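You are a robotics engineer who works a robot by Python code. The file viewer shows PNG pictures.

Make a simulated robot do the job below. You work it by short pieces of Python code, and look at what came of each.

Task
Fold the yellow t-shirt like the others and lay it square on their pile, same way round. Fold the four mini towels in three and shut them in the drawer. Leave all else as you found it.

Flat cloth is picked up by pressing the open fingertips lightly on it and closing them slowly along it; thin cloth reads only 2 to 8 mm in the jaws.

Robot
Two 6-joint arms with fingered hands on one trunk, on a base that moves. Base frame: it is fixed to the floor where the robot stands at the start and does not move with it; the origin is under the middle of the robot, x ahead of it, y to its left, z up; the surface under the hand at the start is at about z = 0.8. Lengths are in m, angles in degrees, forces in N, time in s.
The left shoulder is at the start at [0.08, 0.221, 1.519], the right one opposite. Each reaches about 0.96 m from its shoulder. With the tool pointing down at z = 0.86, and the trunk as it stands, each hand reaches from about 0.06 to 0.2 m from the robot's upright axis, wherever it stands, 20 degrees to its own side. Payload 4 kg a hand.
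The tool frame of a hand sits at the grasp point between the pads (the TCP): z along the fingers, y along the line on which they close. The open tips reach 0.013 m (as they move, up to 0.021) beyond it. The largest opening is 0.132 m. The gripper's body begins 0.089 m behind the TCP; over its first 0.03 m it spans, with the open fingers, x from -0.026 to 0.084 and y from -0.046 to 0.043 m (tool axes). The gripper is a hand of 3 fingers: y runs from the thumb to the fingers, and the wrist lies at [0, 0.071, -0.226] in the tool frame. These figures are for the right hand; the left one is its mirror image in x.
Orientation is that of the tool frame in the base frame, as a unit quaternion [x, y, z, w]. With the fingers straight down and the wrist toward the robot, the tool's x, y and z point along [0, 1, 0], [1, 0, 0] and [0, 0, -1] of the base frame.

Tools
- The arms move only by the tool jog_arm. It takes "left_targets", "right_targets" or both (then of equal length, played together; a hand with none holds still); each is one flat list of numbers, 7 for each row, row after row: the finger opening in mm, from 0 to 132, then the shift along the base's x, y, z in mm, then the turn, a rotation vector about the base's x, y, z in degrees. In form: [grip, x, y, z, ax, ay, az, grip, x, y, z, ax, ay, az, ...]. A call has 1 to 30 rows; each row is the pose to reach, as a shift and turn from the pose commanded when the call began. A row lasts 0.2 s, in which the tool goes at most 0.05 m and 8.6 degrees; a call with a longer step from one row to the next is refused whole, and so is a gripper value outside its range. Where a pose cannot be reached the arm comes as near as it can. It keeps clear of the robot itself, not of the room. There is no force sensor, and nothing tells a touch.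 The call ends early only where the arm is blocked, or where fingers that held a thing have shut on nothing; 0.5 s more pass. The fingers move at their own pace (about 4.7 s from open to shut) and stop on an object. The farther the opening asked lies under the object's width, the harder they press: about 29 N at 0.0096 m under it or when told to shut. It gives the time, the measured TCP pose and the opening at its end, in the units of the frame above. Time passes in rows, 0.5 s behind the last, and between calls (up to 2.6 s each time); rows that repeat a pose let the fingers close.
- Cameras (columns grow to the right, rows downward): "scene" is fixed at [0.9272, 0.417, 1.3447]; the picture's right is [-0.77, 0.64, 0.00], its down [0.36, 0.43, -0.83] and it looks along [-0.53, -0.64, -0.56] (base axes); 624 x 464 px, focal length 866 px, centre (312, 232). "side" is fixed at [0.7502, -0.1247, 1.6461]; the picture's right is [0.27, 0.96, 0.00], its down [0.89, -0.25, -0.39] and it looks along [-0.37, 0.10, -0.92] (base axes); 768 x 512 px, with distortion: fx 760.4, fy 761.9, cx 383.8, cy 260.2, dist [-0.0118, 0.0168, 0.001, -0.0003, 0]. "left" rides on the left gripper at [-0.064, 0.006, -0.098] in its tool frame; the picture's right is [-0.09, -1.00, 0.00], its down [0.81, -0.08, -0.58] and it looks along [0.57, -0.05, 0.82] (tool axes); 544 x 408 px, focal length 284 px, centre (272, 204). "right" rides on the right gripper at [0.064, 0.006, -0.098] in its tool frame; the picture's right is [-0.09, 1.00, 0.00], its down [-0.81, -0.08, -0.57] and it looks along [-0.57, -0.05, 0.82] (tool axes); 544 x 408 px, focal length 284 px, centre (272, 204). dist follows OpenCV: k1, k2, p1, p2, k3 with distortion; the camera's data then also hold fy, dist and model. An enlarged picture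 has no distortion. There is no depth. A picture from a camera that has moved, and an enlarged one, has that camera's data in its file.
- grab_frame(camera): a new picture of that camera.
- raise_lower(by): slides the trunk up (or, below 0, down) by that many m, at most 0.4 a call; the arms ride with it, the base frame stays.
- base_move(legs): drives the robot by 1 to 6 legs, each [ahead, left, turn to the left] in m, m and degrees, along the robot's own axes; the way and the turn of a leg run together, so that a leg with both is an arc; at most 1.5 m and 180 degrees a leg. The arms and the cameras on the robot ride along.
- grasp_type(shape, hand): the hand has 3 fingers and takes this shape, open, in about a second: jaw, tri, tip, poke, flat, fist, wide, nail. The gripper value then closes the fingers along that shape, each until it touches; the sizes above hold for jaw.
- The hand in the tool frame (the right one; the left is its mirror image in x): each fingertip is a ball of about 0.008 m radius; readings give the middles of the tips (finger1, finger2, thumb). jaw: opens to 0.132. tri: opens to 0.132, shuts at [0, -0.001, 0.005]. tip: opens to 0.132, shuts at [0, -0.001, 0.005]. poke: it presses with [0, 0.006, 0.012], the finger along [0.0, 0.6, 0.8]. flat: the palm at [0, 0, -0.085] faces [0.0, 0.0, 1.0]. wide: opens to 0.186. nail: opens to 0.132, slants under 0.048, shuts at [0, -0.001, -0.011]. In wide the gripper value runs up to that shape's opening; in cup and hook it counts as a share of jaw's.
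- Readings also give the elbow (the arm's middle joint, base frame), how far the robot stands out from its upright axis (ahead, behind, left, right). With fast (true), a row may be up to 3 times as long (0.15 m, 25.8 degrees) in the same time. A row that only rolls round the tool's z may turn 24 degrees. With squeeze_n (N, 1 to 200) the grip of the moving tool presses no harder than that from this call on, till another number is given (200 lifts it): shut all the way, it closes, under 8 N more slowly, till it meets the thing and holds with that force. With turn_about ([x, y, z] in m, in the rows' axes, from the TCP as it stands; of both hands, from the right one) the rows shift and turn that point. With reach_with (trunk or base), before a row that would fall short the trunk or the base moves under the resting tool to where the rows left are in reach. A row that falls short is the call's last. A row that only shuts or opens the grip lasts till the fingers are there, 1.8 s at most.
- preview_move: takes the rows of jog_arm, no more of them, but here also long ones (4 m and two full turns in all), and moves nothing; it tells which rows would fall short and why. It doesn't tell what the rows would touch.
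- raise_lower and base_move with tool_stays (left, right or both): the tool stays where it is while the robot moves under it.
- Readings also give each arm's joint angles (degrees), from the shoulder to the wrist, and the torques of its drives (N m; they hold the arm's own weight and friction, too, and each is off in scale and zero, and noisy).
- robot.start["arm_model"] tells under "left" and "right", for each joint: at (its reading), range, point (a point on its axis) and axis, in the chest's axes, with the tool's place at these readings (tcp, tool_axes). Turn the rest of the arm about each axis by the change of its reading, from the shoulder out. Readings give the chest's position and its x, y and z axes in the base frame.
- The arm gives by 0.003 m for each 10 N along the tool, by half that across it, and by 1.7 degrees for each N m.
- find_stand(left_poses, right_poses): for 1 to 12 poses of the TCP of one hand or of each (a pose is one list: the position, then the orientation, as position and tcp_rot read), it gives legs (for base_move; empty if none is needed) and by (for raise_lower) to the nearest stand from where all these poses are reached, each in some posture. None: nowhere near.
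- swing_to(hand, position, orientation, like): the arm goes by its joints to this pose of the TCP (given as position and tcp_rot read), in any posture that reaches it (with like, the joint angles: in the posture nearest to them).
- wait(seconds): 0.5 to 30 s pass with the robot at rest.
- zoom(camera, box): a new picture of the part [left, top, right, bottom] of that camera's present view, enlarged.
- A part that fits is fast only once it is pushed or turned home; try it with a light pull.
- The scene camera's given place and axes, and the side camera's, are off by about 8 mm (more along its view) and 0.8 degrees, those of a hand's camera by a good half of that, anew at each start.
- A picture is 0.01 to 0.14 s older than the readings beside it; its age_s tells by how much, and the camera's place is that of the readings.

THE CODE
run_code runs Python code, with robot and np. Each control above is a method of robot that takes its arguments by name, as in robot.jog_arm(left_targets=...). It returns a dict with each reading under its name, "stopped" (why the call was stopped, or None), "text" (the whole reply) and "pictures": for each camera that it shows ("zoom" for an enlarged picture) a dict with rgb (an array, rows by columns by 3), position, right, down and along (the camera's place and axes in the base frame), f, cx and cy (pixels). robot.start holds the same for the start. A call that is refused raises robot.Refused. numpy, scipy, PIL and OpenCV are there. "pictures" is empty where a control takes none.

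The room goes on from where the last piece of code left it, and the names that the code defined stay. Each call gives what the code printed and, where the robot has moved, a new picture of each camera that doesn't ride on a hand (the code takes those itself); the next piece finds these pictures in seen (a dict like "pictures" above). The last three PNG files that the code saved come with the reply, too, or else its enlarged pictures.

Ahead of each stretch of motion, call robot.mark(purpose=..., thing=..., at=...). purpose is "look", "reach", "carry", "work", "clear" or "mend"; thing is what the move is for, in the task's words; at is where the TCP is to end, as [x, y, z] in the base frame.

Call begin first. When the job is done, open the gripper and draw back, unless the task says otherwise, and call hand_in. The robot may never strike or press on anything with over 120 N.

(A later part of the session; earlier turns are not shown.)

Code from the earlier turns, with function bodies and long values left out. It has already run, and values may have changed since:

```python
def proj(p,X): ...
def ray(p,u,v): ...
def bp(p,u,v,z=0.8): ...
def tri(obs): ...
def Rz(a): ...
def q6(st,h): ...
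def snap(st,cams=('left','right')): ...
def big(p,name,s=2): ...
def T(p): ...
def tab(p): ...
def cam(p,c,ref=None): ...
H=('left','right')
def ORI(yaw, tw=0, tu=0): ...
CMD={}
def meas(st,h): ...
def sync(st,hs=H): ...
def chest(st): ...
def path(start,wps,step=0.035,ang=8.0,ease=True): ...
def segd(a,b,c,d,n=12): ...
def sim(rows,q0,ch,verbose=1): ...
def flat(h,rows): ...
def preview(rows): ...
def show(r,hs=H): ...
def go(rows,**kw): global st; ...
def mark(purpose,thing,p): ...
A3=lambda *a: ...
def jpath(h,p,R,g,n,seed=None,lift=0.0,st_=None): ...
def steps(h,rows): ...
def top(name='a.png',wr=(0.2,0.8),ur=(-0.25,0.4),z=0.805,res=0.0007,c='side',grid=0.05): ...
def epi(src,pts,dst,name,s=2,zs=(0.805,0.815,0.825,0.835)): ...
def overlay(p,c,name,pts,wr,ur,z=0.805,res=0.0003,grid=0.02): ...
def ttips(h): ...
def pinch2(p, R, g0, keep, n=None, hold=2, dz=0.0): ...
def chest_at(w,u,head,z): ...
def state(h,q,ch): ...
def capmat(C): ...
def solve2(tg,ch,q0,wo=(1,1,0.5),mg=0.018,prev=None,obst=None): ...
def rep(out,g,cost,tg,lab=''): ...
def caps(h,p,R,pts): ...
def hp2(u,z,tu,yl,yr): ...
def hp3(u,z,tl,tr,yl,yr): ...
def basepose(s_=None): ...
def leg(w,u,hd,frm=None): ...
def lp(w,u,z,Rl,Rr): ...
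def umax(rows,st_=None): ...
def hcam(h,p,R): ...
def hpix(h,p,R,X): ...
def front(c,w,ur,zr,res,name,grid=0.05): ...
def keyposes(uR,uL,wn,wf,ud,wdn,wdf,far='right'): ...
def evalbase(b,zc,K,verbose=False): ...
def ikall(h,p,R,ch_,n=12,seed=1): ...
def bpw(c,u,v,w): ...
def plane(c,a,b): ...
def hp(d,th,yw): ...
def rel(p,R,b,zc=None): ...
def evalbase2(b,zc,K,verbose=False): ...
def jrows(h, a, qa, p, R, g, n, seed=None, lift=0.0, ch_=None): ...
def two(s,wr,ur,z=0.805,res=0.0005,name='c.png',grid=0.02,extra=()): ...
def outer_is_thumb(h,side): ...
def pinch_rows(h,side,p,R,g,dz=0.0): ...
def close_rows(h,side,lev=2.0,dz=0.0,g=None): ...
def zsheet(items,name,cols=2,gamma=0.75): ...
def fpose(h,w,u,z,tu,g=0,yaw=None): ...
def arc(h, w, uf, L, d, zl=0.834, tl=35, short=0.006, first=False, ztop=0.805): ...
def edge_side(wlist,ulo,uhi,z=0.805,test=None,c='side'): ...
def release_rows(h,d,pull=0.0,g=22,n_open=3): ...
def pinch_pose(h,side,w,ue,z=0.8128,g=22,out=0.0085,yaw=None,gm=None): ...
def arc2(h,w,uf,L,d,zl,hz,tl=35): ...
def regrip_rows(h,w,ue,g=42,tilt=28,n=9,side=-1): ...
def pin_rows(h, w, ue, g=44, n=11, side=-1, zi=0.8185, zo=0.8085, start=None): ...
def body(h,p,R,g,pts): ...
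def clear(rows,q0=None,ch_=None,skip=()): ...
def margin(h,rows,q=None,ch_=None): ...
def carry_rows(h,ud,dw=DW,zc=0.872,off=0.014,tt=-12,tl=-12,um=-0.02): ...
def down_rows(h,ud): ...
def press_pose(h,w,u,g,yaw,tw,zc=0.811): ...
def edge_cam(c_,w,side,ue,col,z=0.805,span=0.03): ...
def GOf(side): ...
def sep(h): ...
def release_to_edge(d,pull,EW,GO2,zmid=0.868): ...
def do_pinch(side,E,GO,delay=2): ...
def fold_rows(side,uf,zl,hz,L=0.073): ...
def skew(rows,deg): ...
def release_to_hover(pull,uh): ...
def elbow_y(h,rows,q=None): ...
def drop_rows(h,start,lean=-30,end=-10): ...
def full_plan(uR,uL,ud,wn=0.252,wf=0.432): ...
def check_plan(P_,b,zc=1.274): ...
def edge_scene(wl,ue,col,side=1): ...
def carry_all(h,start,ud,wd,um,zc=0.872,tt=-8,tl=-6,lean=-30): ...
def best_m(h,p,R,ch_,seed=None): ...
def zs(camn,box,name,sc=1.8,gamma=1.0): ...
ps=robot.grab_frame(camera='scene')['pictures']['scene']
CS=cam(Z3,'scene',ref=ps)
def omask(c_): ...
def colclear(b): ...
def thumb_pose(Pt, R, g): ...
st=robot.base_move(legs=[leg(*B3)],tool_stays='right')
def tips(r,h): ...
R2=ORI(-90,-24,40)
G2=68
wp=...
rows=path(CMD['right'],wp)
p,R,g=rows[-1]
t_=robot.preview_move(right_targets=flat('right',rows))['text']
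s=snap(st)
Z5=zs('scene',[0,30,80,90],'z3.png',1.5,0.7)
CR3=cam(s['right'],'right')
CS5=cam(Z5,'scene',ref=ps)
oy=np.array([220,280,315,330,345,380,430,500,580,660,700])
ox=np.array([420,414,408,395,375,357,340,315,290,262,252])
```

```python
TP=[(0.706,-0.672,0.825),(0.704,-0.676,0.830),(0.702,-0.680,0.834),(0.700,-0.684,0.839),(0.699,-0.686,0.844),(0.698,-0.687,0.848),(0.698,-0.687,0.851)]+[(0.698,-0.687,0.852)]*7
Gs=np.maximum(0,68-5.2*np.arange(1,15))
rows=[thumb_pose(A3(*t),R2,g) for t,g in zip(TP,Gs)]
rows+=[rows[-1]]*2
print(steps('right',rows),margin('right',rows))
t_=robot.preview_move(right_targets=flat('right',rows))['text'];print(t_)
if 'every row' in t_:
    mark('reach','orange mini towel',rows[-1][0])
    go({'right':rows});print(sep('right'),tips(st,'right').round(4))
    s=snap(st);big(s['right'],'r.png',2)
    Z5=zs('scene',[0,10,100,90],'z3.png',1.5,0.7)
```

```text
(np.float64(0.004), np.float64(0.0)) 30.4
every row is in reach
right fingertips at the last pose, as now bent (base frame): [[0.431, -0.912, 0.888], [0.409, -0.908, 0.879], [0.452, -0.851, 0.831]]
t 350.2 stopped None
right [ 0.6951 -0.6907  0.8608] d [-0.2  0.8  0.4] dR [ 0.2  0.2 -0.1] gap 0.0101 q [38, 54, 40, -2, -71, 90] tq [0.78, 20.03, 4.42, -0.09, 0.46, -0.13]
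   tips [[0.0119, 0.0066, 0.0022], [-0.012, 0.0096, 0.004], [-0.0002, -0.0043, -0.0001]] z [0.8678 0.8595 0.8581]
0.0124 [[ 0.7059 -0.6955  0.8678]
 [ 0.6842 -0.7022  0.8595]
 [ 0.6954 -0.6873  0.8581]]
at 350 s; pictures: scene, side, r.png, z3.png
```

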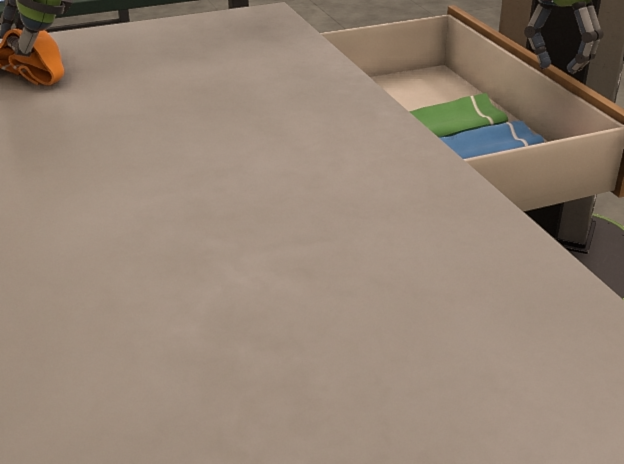

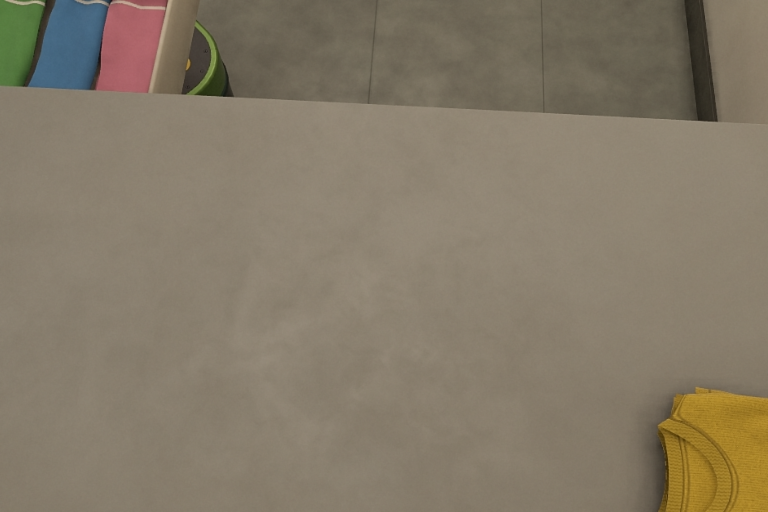

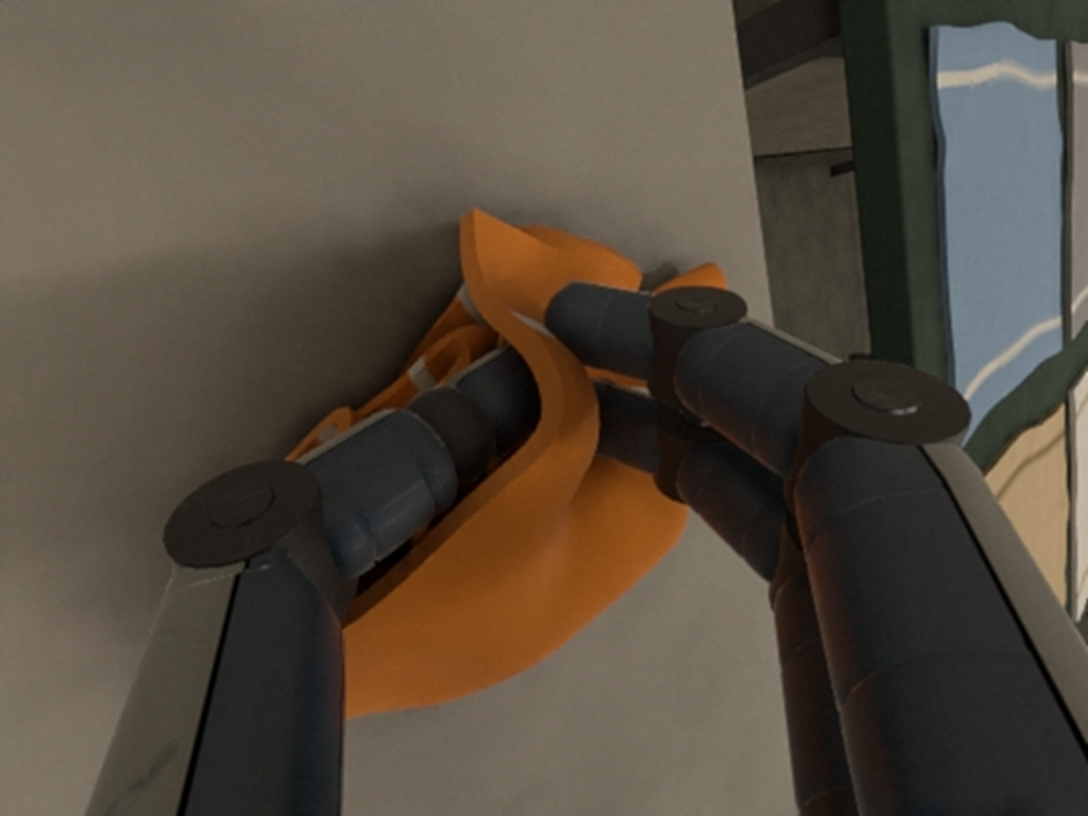

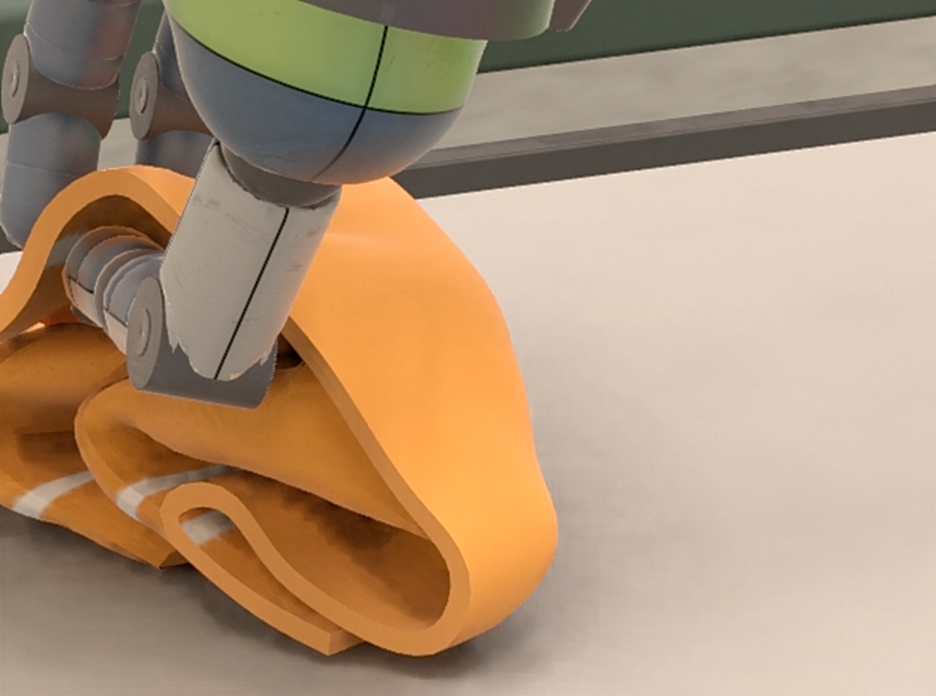

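```python
B2=(-0.305,-0.727,20);ch2=chest_at(*B2,1.274)
sl=[-43,38,72,31,-91,118.];sr=[16,35,75,42,-100,109.]
for z in (1.16,1.08):
  for tw in (-15,-30,-45,-60):
    print(z,tw,'R now',best_m('right',A3(0.44,-0.56,z),ORI(-92,tw,0),chest(st),sr)[:2],'R B2',best_m('right',A3(0.44,-0.56,z),ORI(-92,tw,0),ch2,sr)[:2])
for tw in (-15,-30,-45,-60):
  for tu in (0,-25):
    print(tw,tu,'L',best_m('left',A3(0.25,-0.56,1.07),ORI(92,tw,tu),ch2,sl)[:2],'R',best_m('right',A3(0.43,-0.56,1.07),ORI(-92,tw,tu),ch2,sr)[:2])
for tw in (-50,-65,-80):
  for az in (-40,-20,0,20):
    print(tw,az,'L grasp',best_m('left',A3(0.40,-0.56,0.95),Rz(az)@ORI(92,tw,0),ch2,sl))
```

```text
1.16 -15 R now (np.float64(-69.0), [37, 50, 113, 50, -115, 139]) R B2 (np.float64(11.0), [-7, 63, 76, 29, -104, 130])
1.16 -30 R now (np.float64(-38.0), [36, 44, 124, 42, -115, 128]) R B2 (np.float64(16.0), [-10, 55, 90, 21, -99, 123])
1.16 -45 R now (np.float64(2.0), [34, 35, 134, 34, -113, 116]) R B2 (np.float64(24.0), [-12, 47, 101, 14, -91, 115])
1.16 -60 R now (np.float64(6.0), [33, 25, 141, 29, -99, 104]) R B2 (np.float64(37.0), [-15, 39, 108, 9, -78, 107])
1.08 -15 R now (np.float64(-35.0), [37, 39, 115, 45, -115, 131]) R B2 (np.float64(16.0), [-7, 55, 79, 28, -99, 127])
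1.08 -30 R now (np.float64(1.0), [36, 31, 126, 38, -114, 120]) R B2 (np.float64(23.0), [-10, 46, 92, 21, -92, 121])
1.08 -45 R now (np.float64(13.0), [34, 22, 134, 32, -102, 109]) R B2 (np.float64(33.0), [-12, 38, 101, 14, -82, 113])
1.08 -60 R now (np.float64(8.0), [33, 11, 139, 29, -85, 97]) R B2 (np.float64(41.0), [-15, 30, 106, 9, -68, 105])
-15 0 L (np.float64(-26.0), [-20, 42, 105, 48, -115, 121]) R (np.float64(16.0), [-8, 52, 81, 28, -99, 128])
-15 -25 L (np.float64(-75.0), [-31, 44, 104, 16, -115, 110]) R (np.float64(29.0), [0, 44, 89, 52, -86, 126])
-30 0 L (np.float64(3.0), [-20, 34, 117, 44, -112, 112]) R (np.float64(23.0), [-10, 44, 94, 21, -92, 121])
-30 -25 L (np.float64(-23.0), [-32, 35, 115, 12, -115, 102]) R (np.float64(37.0), [-2, 36, 99, 46, -78, 118])
-45 0 L (np.float64(15.0), [-20, 25, 125, 41, -100, 101]) R (np.float64(33.0), [-13, 36, 102, 14, -82, 113])
-45 -25 L (np.float64(9.0), [-33, 26, 125, 9, -106, 94]) R (np.float64(41.0), [-4, 29, 106, 42, -68, 108])
-60 0 L (np.float64(17.0), [-20, 15, 130, 41, -85, 88]) R (np.float64(40.0), [-15, 28, 107, 8, -67, 106])
-60 -25 L (np.float64(17.0), [-33, 16, 130, 8, -89, 87]) R (np.float64(38.0), [-6, 22, 109, 41, -54, 95])
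-50 -40 L grasp (np.float64(12.0), [-11, 44, 63, 64, -103, 42], [-0.02, -0.45, 1.03])
-50 -20 L grasp (np.float64(27.0), [-14, 34, 80, 57, -88, 59], [-0.07, -0.47, 0.99])
-50 0 L grasp (np.float64(42.0), [-20, 29, 90, 43, -72, 77], [-0.09, -0.49, 0.96])
-50 20 L grasp (np.float64(54.0), [-27, 27, 92, 20, -61, 99], [-0.1, -0.52, 0.96])
-65 -40 L grasp (np.float64(18.0), [-9, 39, 64, 73, -97, 29], [-0.05, -0.44, 1.01])
-65 -20 L grasp (np.float64(37.0), [-13, 28, 82, 66, -78, 44], [-0.1, -0.47, 0.96])
-65 0 L grasp (np.float64(55.0), [-20, 21, 92, 49, -59, 62], [-0.13, -0.49, 0.94])
-65 20 L grasp (np.float64(53.0), [-28, 20, 94, 19, -44, 90], [-0.14, -0.52, 0.94])
-80 -40 L grasp (np.float64(22.0), [-7, 36, 59, 84, -93, 13], [-0.06, -0.44, 0.99])
-80 -20 L grasp (np.float64(44.0), [-12, 24, 79, 78, -71, 24], [-0.12, -0.47, 0.95])
-80 0 L grasp (np.float64(58.0), [-20, 17, 89, 64, -46, 38], [-0.16, -0.49, 0.93])
-80 20 L grasp (np.float64(57.0), [-29, 16, 90, 26, -25, 73], [-0.17, -0.51, 0.93])
at 350 s; pictures: none, as the robot has not moved
```

```python
PH=(A3(0.49,-0.59,1.16),ORI(-92,-48,0),0)
rows=path(CMD['right'],[(A3(0.685,-0.685,0.90),ORI(-90,-28,34),0,3),(A3(0.60,-0.645,1.04),ORI(-91,-40,16),0,5),(A3(0.52,-0.605,1.135),ORI(-92,-46,4),0,5),PH+(4,)])
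print(steps('right',rows),margin('right',rows),best_m('right',PH[0],PH[1],ch2,sr))
t_=robot.preview_move(right_targets=flat('right',rows))['text'];print(t_)
if 'every row' in t_:
    mark('carry','orange mini towel',rows[-1][0])
    go({'right':rows});print(sep('right'))
    s=snap(st);O3=s;big(s['right'],'r.png',2);big(s['left'],'l.png',1)
```

```text
(np.float64(0.039), np.float64(4.3)) 7.9 (np.float64(29.0), [-7, 48, 96, 18, -86, 109], [0.12, -0.77, 1.05])
every row is in reach
right fingertips at the last pose, as now bent (base frame): [[0.28, -0.726, 1.168], [0.265, -0.722, 1.149], [0.275, -0.711, 1.16]]
t 354.1 stopped None
right [ 0.4901 -0.5892  1.1606] d [0.1 0.8 0.6] dR [ 0.   0.4 -0.1] gap 0.0094 q [40, 36, 128, 37, -108, 110] tq [0.35, 13.43, 1.6, 0.23, 1.07, -0.12]
   tips [[0.0117, 0.0059, 0.0022], [-0.012, 0.0096, 0.004], [0.0001, -0.006, -0.0005]] z [1.1676 1.1488 1.1612]
0.0138
at 354 s; pictures: scene, side, r.png, l.png
```

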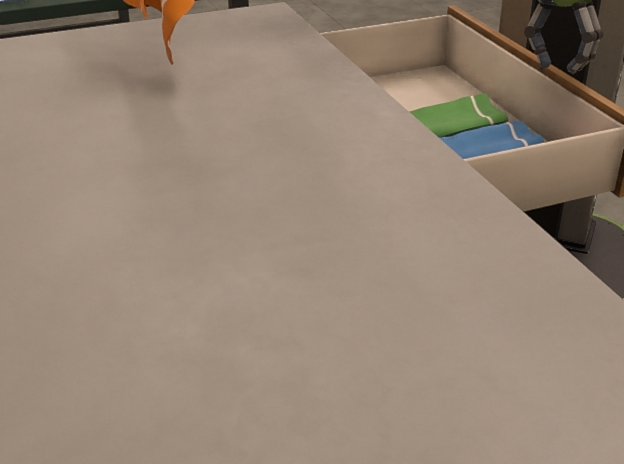

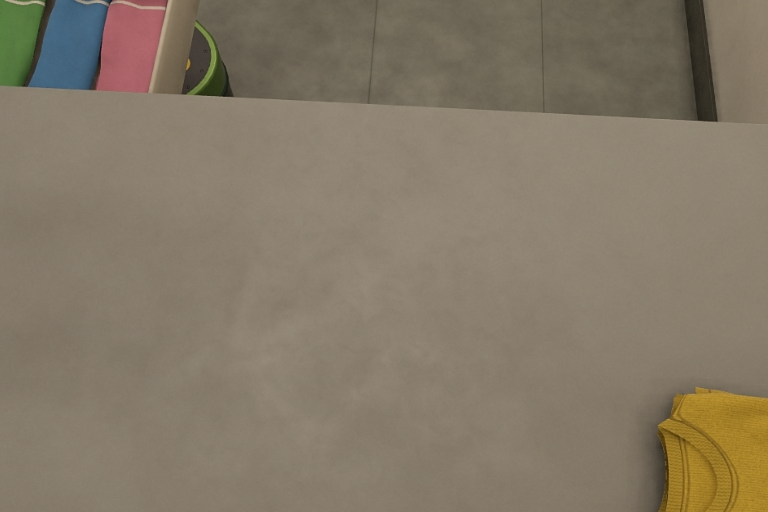

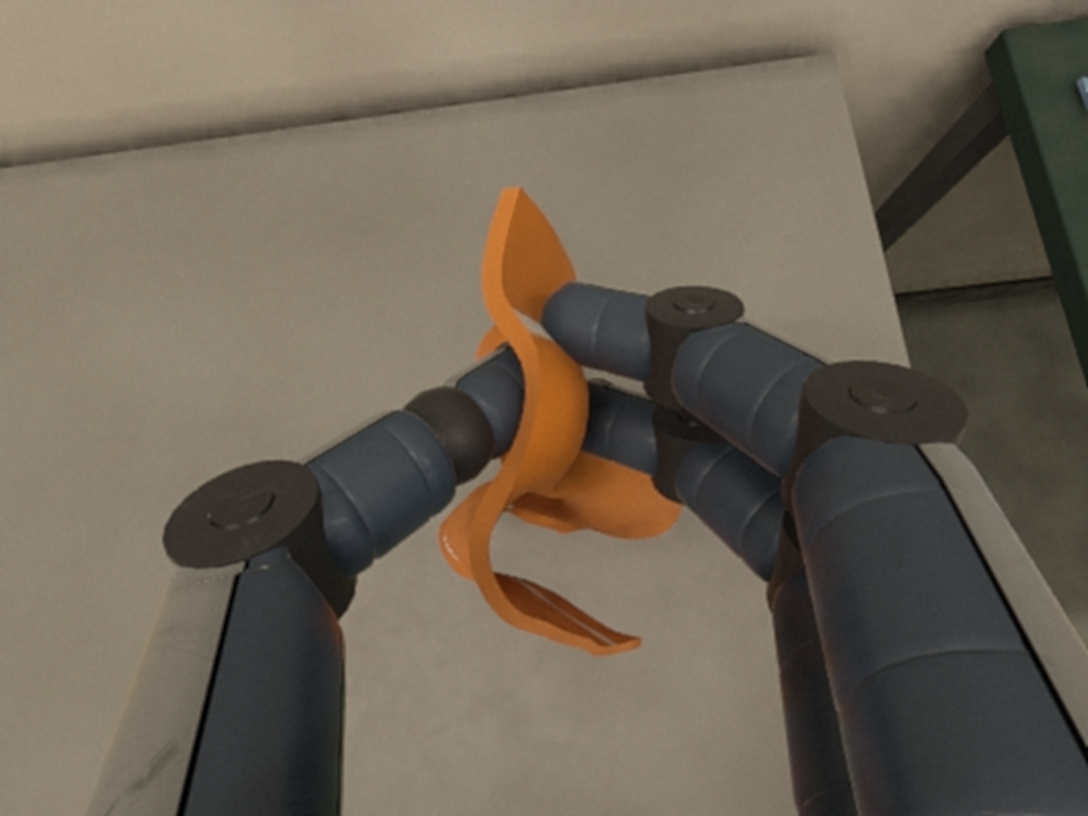

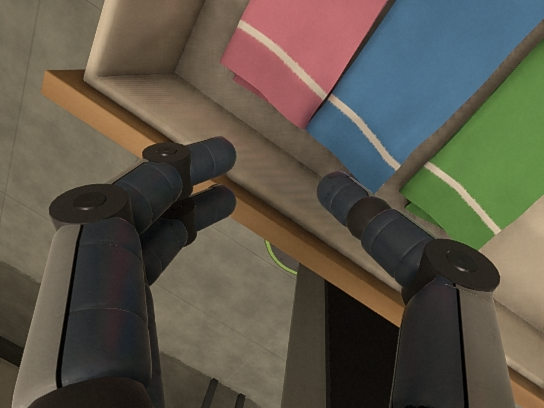

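```python
Z6=zs('scene',[100,0,220,90],'z3.png',1.8,0.8)
Z7=zs('right',[200,220,360,340],'z1.png',2,0.8)
CR4=cam(O3['right'],'right');print(np.round(CR4['position'],3))
for z in (0.90,0.92,0.94,0.96,0.98):
    X=bp(CR4,640/2,642/2,z);print(X.round(3),proj(cam(ps,'scene'),X).round(1))
```

```text
[ 0.461 -0.594  1.271]
[ 0.392 -0.616  0.9  ] [211.4   4. ]
[ 0.396 -0.615  0.92 ] [208.6  -7.9]
[ 0.4   -0.613  0.94 ] [205.6 -20.1]
[ 0.403 -0.612  0.96 ] [202.7 -32.6]
[ 0.407 -0.611  0.98 ] [199.6 -45.3]
at 357 s; pictures: z3.png, z1.png
```

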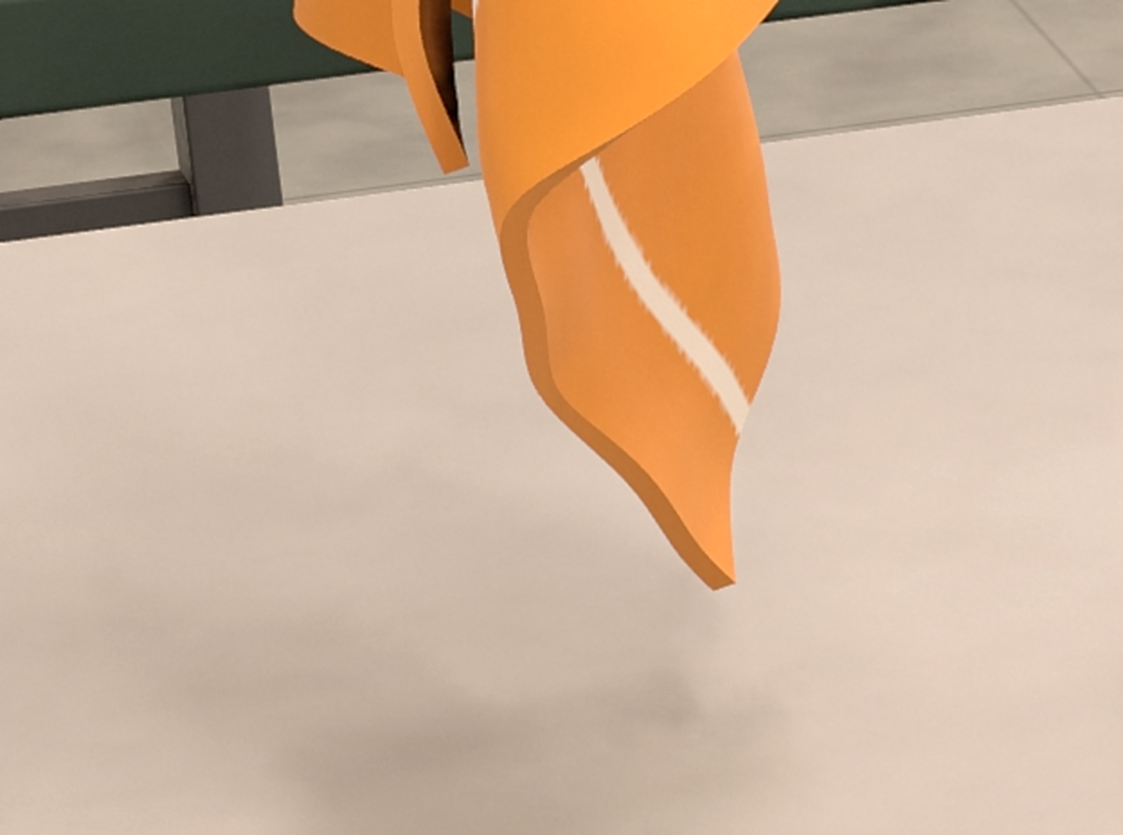

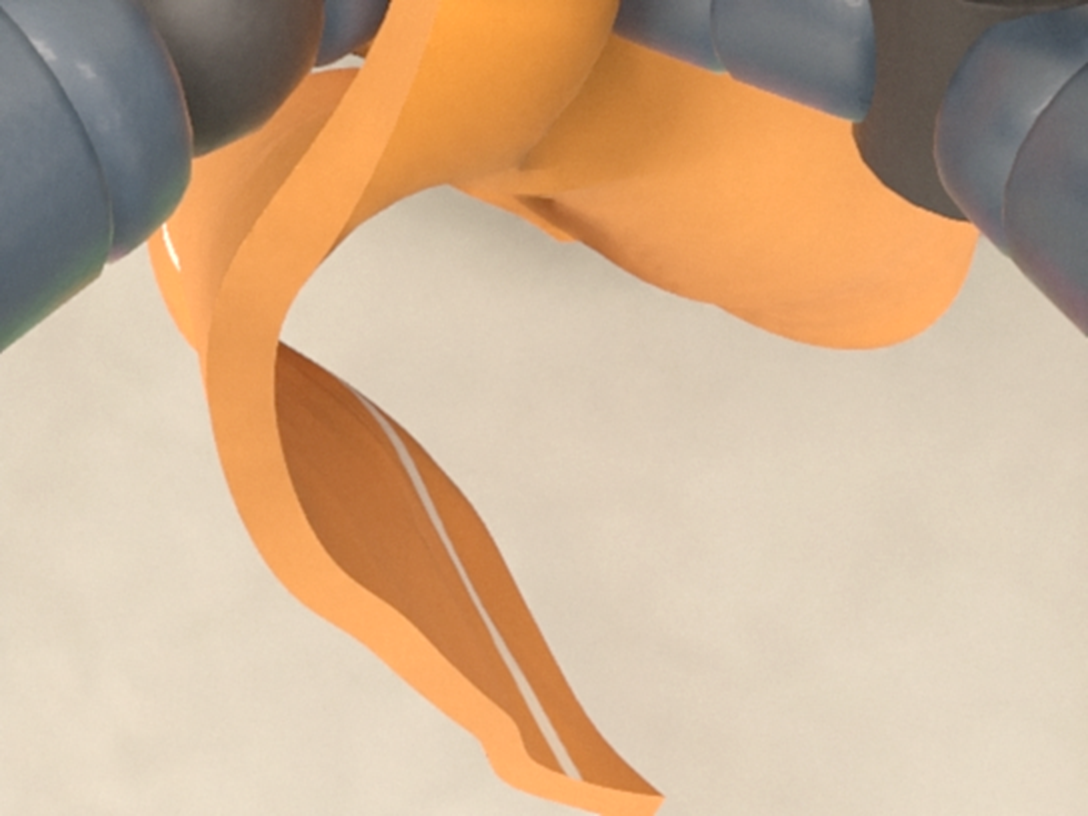

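```python
b0=np.array(basepose());print([round(colclear(b0*(1-t)+np.array(B2)*t),3) for t in (0.1,0.25,0.5,0.75,1)])
for t in (0.25,0.5,0.75,1):print(best_m('right',CMD['right'][0],CMD['right'][1],chest_at(*(b0*(1-t)+np.array(B2)*t),1.274),q6(st,'right'))[:2])
mark('carry','orange mini towel',CMD['right'][0])
st=robot.base_move(legs=[leg(*B2)],tool_stays='right');print(st['stopped'],basepose());sync(st)
print(CMD['right'][0],CMD['left'][0],chest(st)[0],sep('right'))
```

```text
[np.float64(0.044), np.float64(0.055), np.float64(0.074), np.float64(0.094), np.float64(0.119)]
(np.float64(13.0), [26, 38, 122, 30, -102, 109])
(np.float64(17.0), [14, 40, 115, 25, -98, 109])
(np.float64(23.0), [3, 44, 106, 21, -92, 109])
(np.float64(29.0), [-7, 48, 96, 18, -86, 109])
None (np.float64(-0.303240725877237), np.float64(-0.7240528379679527), 19.6)
[ 0.49007781 -0.59215673  1.1609    ] [-0.05981299 -0.59354155  0.8179    ] [-0.30171601 -0.72511832  1.2741    ] 0.0138
at 362 s; pictures: scene, side
```

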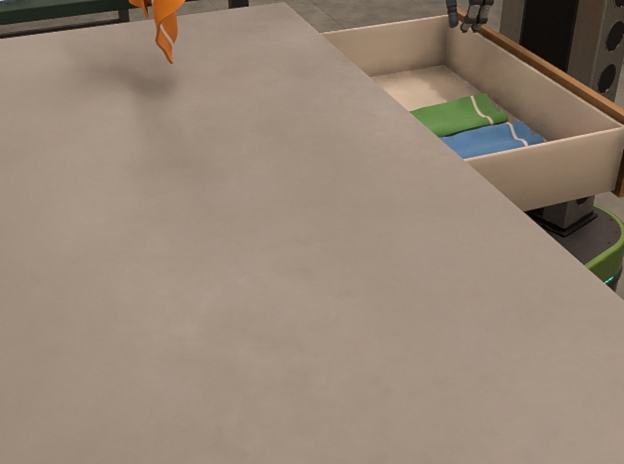

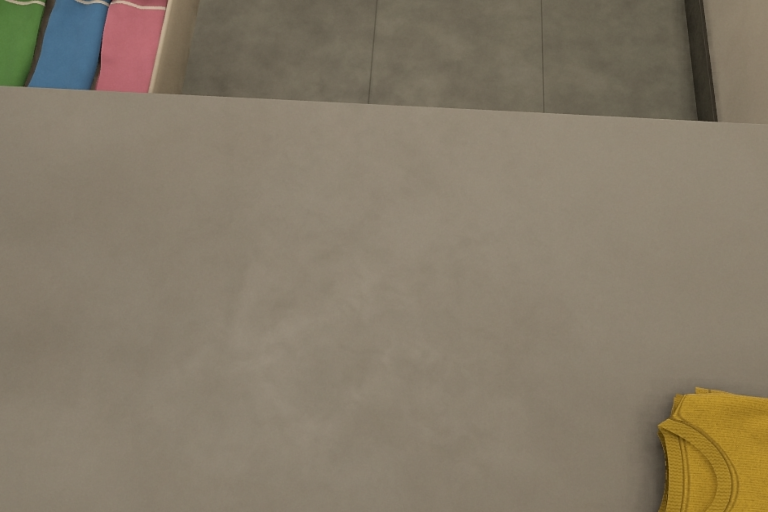

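```python
s=snap(st);O4=s;CR4=cam(s['right'],'right');big(s['right'],'r.png',2)
Q={h:q6(st,h) for h in H}
for az,raz in [(20,0),(10,0),(0,-20),(0,-30),(10,-20)]:
    Rl=Rz(az)@ORI(92,-65,0);pl=A3(0.41,-0.595,0.985)
    print(az,raz);sim({'left':[(pl,Rl,36)],'right':[(CMD['right'][0],Rz(raz)@CMD['right'][1],0)]},{'left':np.array([-20,21,92,49,-59,62.]),'right':Q['right']},chest(st))
print('tandem high')
for twl,twr,tu in [(-45,-30,0),(-45,-45,0),(-40,-35,-10),(-50,-45,-15)]:
    sim({'left':[(A3(0.255,-0.56,1.07),ORI(92,twl,tu),0)],'right':[(A3(0.43,-0.56,1.07),ORI(-92,twr,tu),0)]},{'left':np.array(sl),'right':Q['right']},chest(st))
```

```text
20 0
 0 l [-32, 25, 93, 13, -47, 96] e0 dq36 elb[-0.12, -0.53, 0.95] wr[0.19, -0.6, 1.08] | r [-7, 49, 96, 18, -86, 110] e0 dq1 elb[0.12, -0.77, 1.06] wr[0.32, -0.66, 1.31] | gap 0.046 wrist/fore
10 0
 0 l [-28, 24, 94, 30, -52, 81] e0 dq19 elb[-0.12, -0.52, 0.95] wr[0.2, -0.56, 1.08] | r [-7, 49, 96, 18, -86, 110] e0 dq1 elb[0.12, -0.77, 1.06] wr[0.32, -0.66, 1.31] | gap 0.080 wrist/fore
0 -20
 0 l [-24, 25, 93, 44, -59, 68] e0 dq6 elb[-0.11, -0.5, 0.95] wr[0.2, -0.52, 1.08] | r [-14, 51, 91, -5, -82, 125] e0 dq23 elb[0.11, -0.73, 1.07] wr[0.31, -0.6, 1.31] | gap 0.077 wrist/fore
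0 -30
 0 l [-24, 25, 93, 44, -59, 68] e0 dq6 elb[-0.11, -0.5, 0.95] wr[0.2, -0.52, 1.08] | r [-16, 53, 86, -16, -80, 134] e0 dq34 elb[0.1, -0.72, 1.08] wr[0.31, -0.57, 1.31] | gap 0.062 wrist/fore
10 -20
 0 l [-28, 24, 94, 30, -52, 81] e0 dq19 elb[-0.12, -0.52, 0.95] wr[0.2, -0.56, 1.08] | r [-14, 51, 91, -5, -82, 125] e0 dq23 elb[0.11, -0.73, 1.07] wr[0.31, -0.6, 1.31] | gap 0.045 wrist/fore
tandem high
 0 l [-20, 25, 124, 41, -100, 101] e0 dq52 elb[-0.11, -0.49, 0.95] wr[0.09, -0.49, 1.23] | r [-10, 45, 93, 21, -92, 121] e0 dq11 elb[0.09, -0.76, 1.03] wr[0.31, -0.63, 1.26] | gap 0.048 palm/fore
 0 l [-20, 25, 124, 41, -100, 101] e0 dq52 elb[-0.11, -0.49, 0.95] wr[0.09, -0.49, 1.23] | r [-13, 36, 102, 14, -82, 113] e0 dq12 elb[0.06, -0.77, 1.0] wr[0.27, -0.63, 1.23] | gap 0.016 cam/wrist
 0 l [-25, 29, 122, 29, -108, 102] e0 dq50 elb[-0.09, -0.51, 0.97] wr[0.1, -0.53, 1.25] | r [-8, 39, 100, 29, -84, 118] e0 dq11 elb[0.08, -0.78, 1.01] wr[0.3, -0.67, 1.24] | gap 0.043 cam/wrist
 0 l [-27, 23, 127, 21, -99, 94] e0 dq55 elb[-0.13, -0.52, 0.94] wr[0.08, -0.54, 1.22] | r [-8, 32, 106, 30, -74, 111] e0 dq16 elb[0.05, -0.8, 0.98] wr[0.28, -0.68, 1.2] | gap 0.036 cam/wrist
at 365 s; pictures: r.png
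```

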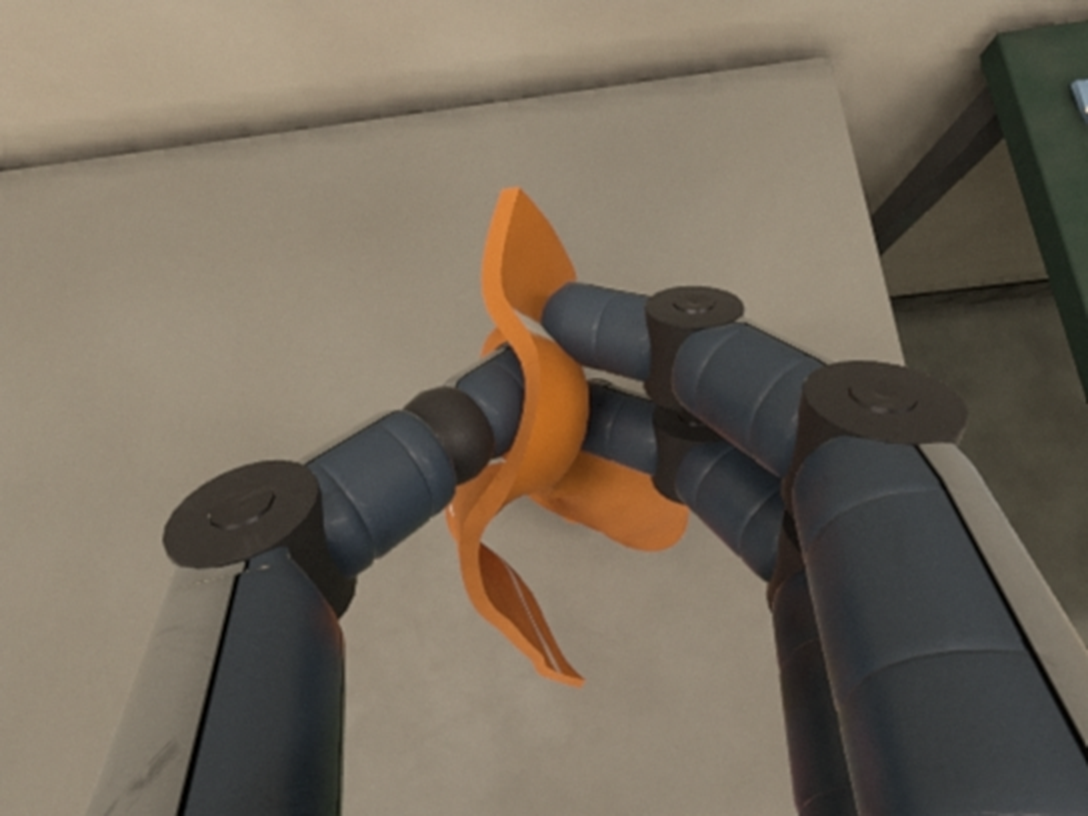

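```python
for z in (0.95,0.97,0.99):print(bp(CR4,555/2,675/2,z).round(3),bp(CR4,505/2,565/2,z).round(3),bp(CR4,582/2,683/2,z).round(3))
RL=Rz(12)@ORI(92,-65,0)
rows=path(CMD['left'],[(A3(0.0,-0.594,0.865),ORI(92,-18,-8),38,3),(A3(0.19,-0.60,0.95),Rz(6)@ORI(92,-45,-2),42,5),(A3(0.335,-0.604,0.992),RL,42,5)])
print(steps('left',rows),margin('left',rows));sim({'left':rows,'right':[tuple(CMD['right'])]},Q,chest(st),2);clear({'left':rows});print(elbow_y('left',rows))
t_=robot.preview_move(left_targets=flat('left',rows))['text'];print(t_)
```

```text
[ 0.389 -0.57   0.95 ] [ 0.447 -0.548  0.95 ] [ 0.385 -0.584  0.95 ]
[ 0.394 -0.572  0.97 ] [ 0.448 -0.551  0.97 ] [ 0.389 -0.585  0.97 ]
[ 0.398 -0.573  0.99 ] [ 0.449 -0.554  0.99 ] [ 0.394 -0.585  0.99 ]
(np.float64(0.046), np.float64(5.5)) 4.9
 0 l [-37, -18, 141, 26, -101, 115] e0 dq2 elb[-0.38, -0.47, 0.91] wr[-0.09, -0.56, 1.06] | r [-7, 49, 96, 18, -86, 110] e0 dq1 elb[0.12, -0.77, 1.06] wr[0.32, -0.66, 1.31] | gap 0.151 cam/upper
 2 l [-35, -13, 142, 27, -101, 113] e0 dq3 elb[-0.35, -0.48, 0.9] wr[-0.07, -0.55, 1.09] | r [-7, 49, 96, 18, -86, 110] e0 dq0 elb[0.12, -0.77, 1.06] wr[0.32, -0.66, 1.31] | gap 0.124 cam/upper
 4 l [-33, -7, 140, 26, -96, 108] e0 dq4 elb[-0.31, -0.49, 0.9] wr[-0.05, -0.55, 1.1] | r [-7, 49, 96, 18, -86, 110] e0 dq0 elb[0.12, -0.77, 1.06] wr[0.32, -0.66, 1.31] | gap 0.095 palm/upper
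 6 l [-31, 1, 133, 26, -87, 103] e0 dq5 elb[-0.26, -0.5, 0.9] wr[0.0, -0.55, 1.11] | r [-7, 49, 96, 18, -86, 110] e0 dq0 elb[0.12, -0.77, 1.06] wr[0.32, -0.66, 1.31] | gap 0.060 palm/upper
 8 l [-31, 6, 126, 25, -77, 98] e0 dq4 elb[-0.23, -0.51, 0.91] wr[0.04, -0.56, 1.11] | r [-7, 49, 96, 18, -86, 110] e0 dq0 elb[0.12, -0.77, 1.06] wr[0.32, -0.66, 1.31] | gap 0.052 palm/upper
10 l [-31, 11, 118, 23, -67, 94] e0 dq5 elb[-0.2, -0.51, 0.91] wr[0.08, -0.57, 1.1] | r [-7, 49, 96, 18, -86, 110] e0 dq0 elb[0.12, -0.77, 1.06] wr[0.32, -0.66, 1.31] | gap 0.056 palm/fore
12 l [-31, 15, 110, 22, -55, 89] e0 dq6 elb[-0.18, -0.52, 0.92] wr[0.12, -0.58, 1.09] | r [-7, 49, 96, 18, -86, 110] e0 dq0 elb[0.12, -0.77, 1.06] wr[0.32, -0.66, 1.31] | gap 0.060 flange/fore
left {}
[np.float64(0.271), np.float64(0.261), np.float64(0.249), np.float64(0.239), np.float64(0.225), np.float64(0.211), np.float64(0.199), np.float64(0.191), np.float64(0.182), np.float64(0.173), np.float64(0.166), np.float64(0.159), np.float64(0.153)]
every row is in reach
left fingertips at the last pose, as now bent (base frame): [[0.135, -0.655, 1.0], [0.124, -0.655, 0.978], [0.123, -0.707, 0.991]]
at 365 s; pictures: scene, side
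```

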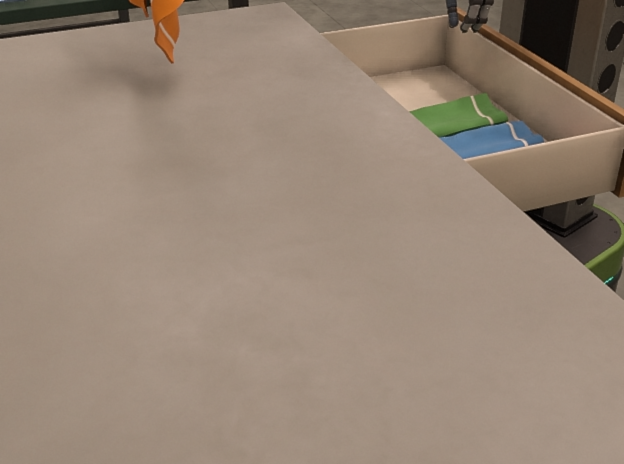

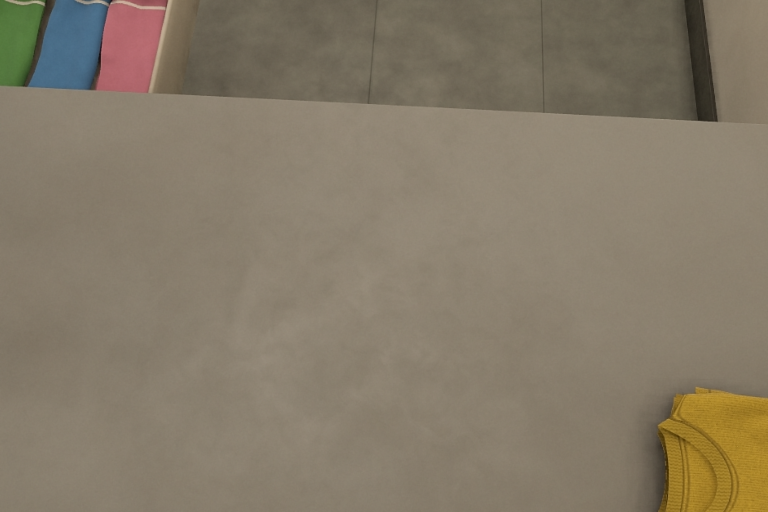

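```python
RL=Rz(15)@ORI(92,-65,0)
rows=path(CMD['left'],[(A3(0.0,-0.59,0.865),ORI(92,-18,-8),38,3),(A3(0.19,-0.585,0.95),Rz(7)@ORI(92,-45,-2),42,5),(A3(0.345,-0.585,0.992),RL,42,5)])
t_=robot.preview_move(left_targets=flat('left',rows))['text'];print(t_,steps('left',rows))
if 'every row' in t_:
    mark('reach','orange mini towel',rows[-1][0])
    go({'left':rows});s=snap(st);O5=s;big(s['right'],'r.png',2);big(s['left'],'l.png',2)
```

```text
every row is in reach
left fingertips at the last pose, as now bent (base frame): [[0.149, -0.639, 1.0], [0.139, -0.64, 0.978], [0.14, -0.692, 0.991]] (np.float64(0.046), np.float64(5.6))
t 368.4 stopped None
left [ 0.3454 -0.5854  0.9919] d [ 0.4 -0.4 -0.1] dR [-0.  -0.1 -0.1] gap 0.041 q [-30, 15, 110, 20, -55, 91] tq [0.54, 14.24, 7.96, 0.25, 1.22, -0.3]
   tips [[-0.0123, 0.029, 0.0056], [0.0118, 0.03, 0.0052], [-0.0002, -0.0297, 0.0038]] z [0.9998 0.978  0.9914]
at 368 s; pictures: scene, side, r.png, l.png
```

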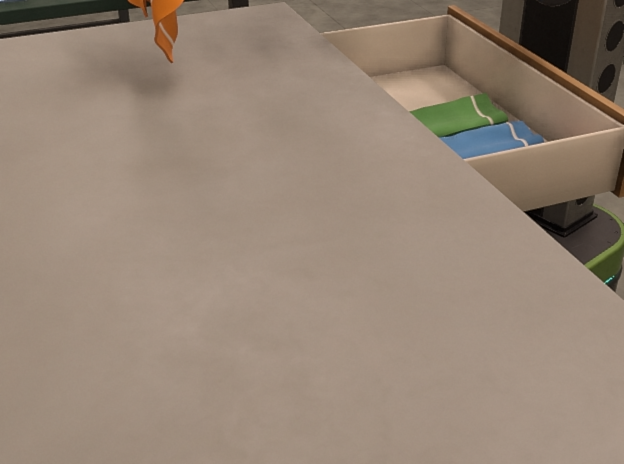

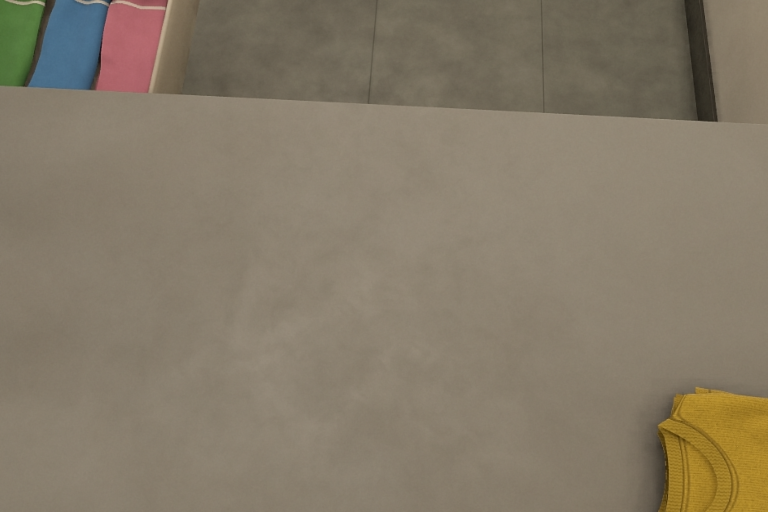

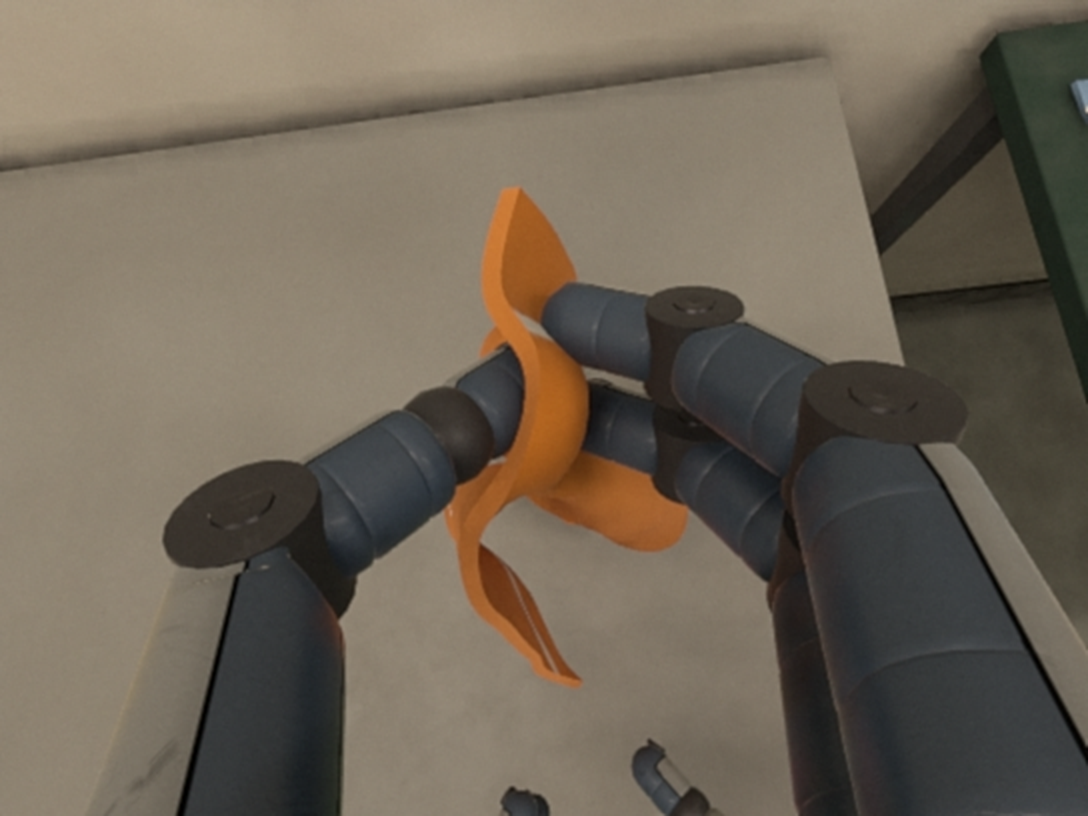

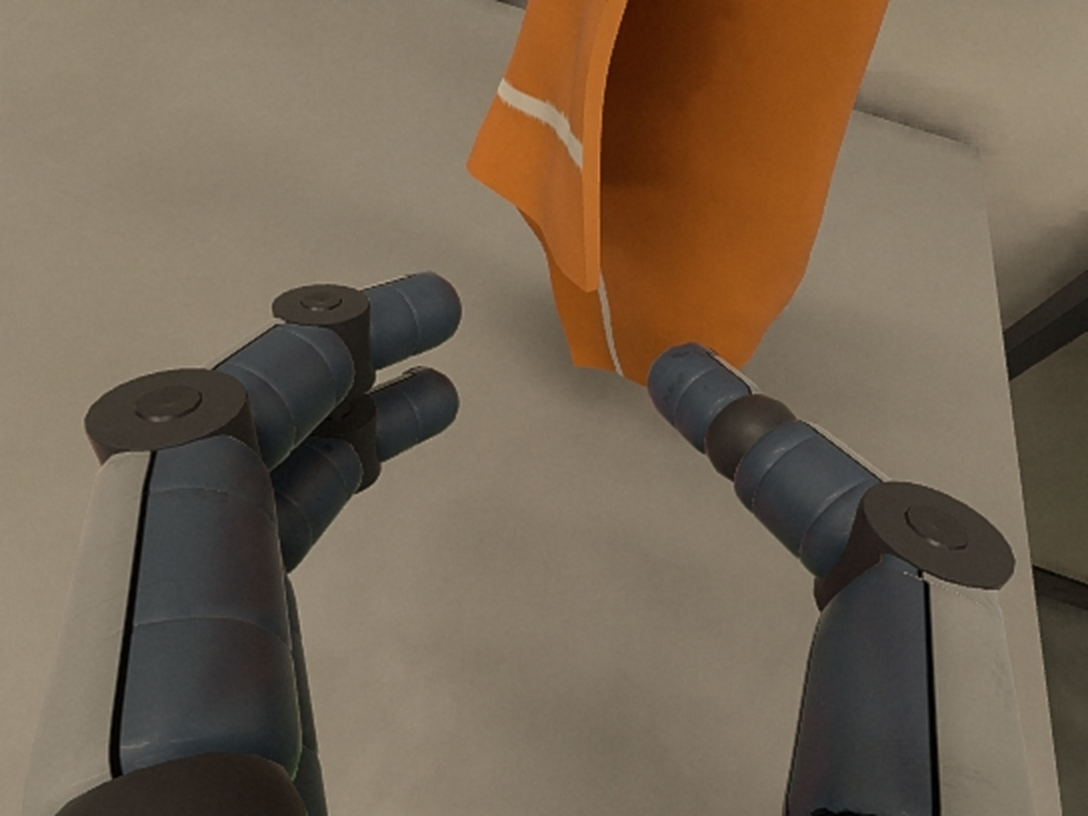

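```python
CL5=cam(s['left'],'left');CR5=cam(s['right'],'right')
K1_,e1=tri([(CL5,591/2,289/2),(CR5,580/2,683/2)]);S1_,e2=tri([(CL5,590/2,166/2),(CR5,556/2,677/2)])
print(K1_,e1,S1_,e2,np.linalg.norm(K1_-S1_),np.linalg.norm(S1_-CMD['right'][0]))
print('left tips in right cam',proj(CR5,tips(st,'left'))*2)
# edge farther up: left pixels against the outline in the right picture
oy=np.array([480,530,570,600,630,655,672]);ox=np.array([505,472,468,482,510,535,543])
for x,y in [(591,120),(595,80),(604,40),(618,2)]:
    X=np.array([np.array(CL5['position'])+ray(CL5,x/2,y/2)/np.linalg.norm(ray(CL5,x/2,y/2))*d for d in np.arange(0.10,0.22,0.0005)]);uv=proj(CR5,X)*2
    f=uv[:,0]-np.interp(uv[:,1],oy,ox);k=np.argmin(abs(f)+(uv[:,1]>680)*99);print((x,y),X[k].round(4),uv[k].round(),f[k].round())
```

```text
[ 0.39036034 -0.5845607   0.97412211] [array([-0.6, -0.2]), array([ 0.4, -0. ])] [ 0.40054816 -0.5756038   1.00422209] [array([-0.4, -0.2]), array([ 0.3, -0. ])] 0.03301554943913733 0.1812112738592975
left tips in right cam [[519.32713959 812.61458536]
 [532.51773703 814.81232161]
 [652.8079651  771.01420172]]
(591, 120) [ 0.4048 -0.5732  1.013 ] [549. 672.] 6.0
(595, 80) [ 0.4066 -0.572   1.0213] [544. 672.] 1.0
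(604, 40) [ 0.4058 -0.5724  1.0303] [543. 679.] 0.0
(618, 2) [ 0.4102 -0.573   1.0359] [542. 671.] 0.0
at 368 s; pictures: none, as the robot has not moved
```

```python
RL2=Rz(18)@ORI(92,-66,0);PL=A3(0.421,-0.567,1.011)
rows=path(CMD['left'],[(A3(0.39,-0.577,1.008),RL2,42,2),(PL,RL2,36,3)])+[(PL,RL2,g) for g in(30,24,18,12,6,0,0,0)]
sim({'left':rows[-1:],'right':[tuple(CMD['right'])]},{h:q6(st,h) for h in H},chest(st))
t_=robot.preview_move(left_targets=flat('left',rows))['text'];print(t_,steps('left',rows))
if 'every row' in t_:
    mark('reach','orange mini towel',PL)
    go({'left':rows});print(sep('left'));s=snap(st);O6=s;big(s['right'],'r.png',2);big(s['left'],'l.png',2)
```

```text
0 l [-28, 26, 95, 20, -51, 90] e0 dq15 elb[-0.11, -0.52, 0.96] wr[0.2, -0.56, 1.1] | r [-7, 48, 96, 18, -86, 110] e0 dq1 elb[0.12, -0.77, 1.05] wr[0.32, -0.66, 1.31] | gap 0.069 wrist/fore
every row is in reach
left fingertips at the last pose, as now bent (base frame): [[0.226, -0.643, 1.019], [0.215, -0.644, 0.997], [0.219, -0.702, 1.01]] (np.float64(0.028), np.float64(1.6))
t 373.3 stopped None
left [ 0.4213 -0.5674  1.0107] d [ 0.3 -0.4 -0.3] dR [ 0.  -0.1 -0.1] gap 0.0079 q [-28, 26, 96, 20, -51, 90] tq [1.08, 17.48, 8.61, 0.18, 0.99, -0.33]
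   tips [[-0.0116, 0.0077, 0.003], [0.012, 0.0077, 0.0035], [0.0004, -0.0063, 0.0013]] z [1.0198 0.9981 1.01  ]
0.014
at 373 s; pictures: scene, side, r.png, l.png
```

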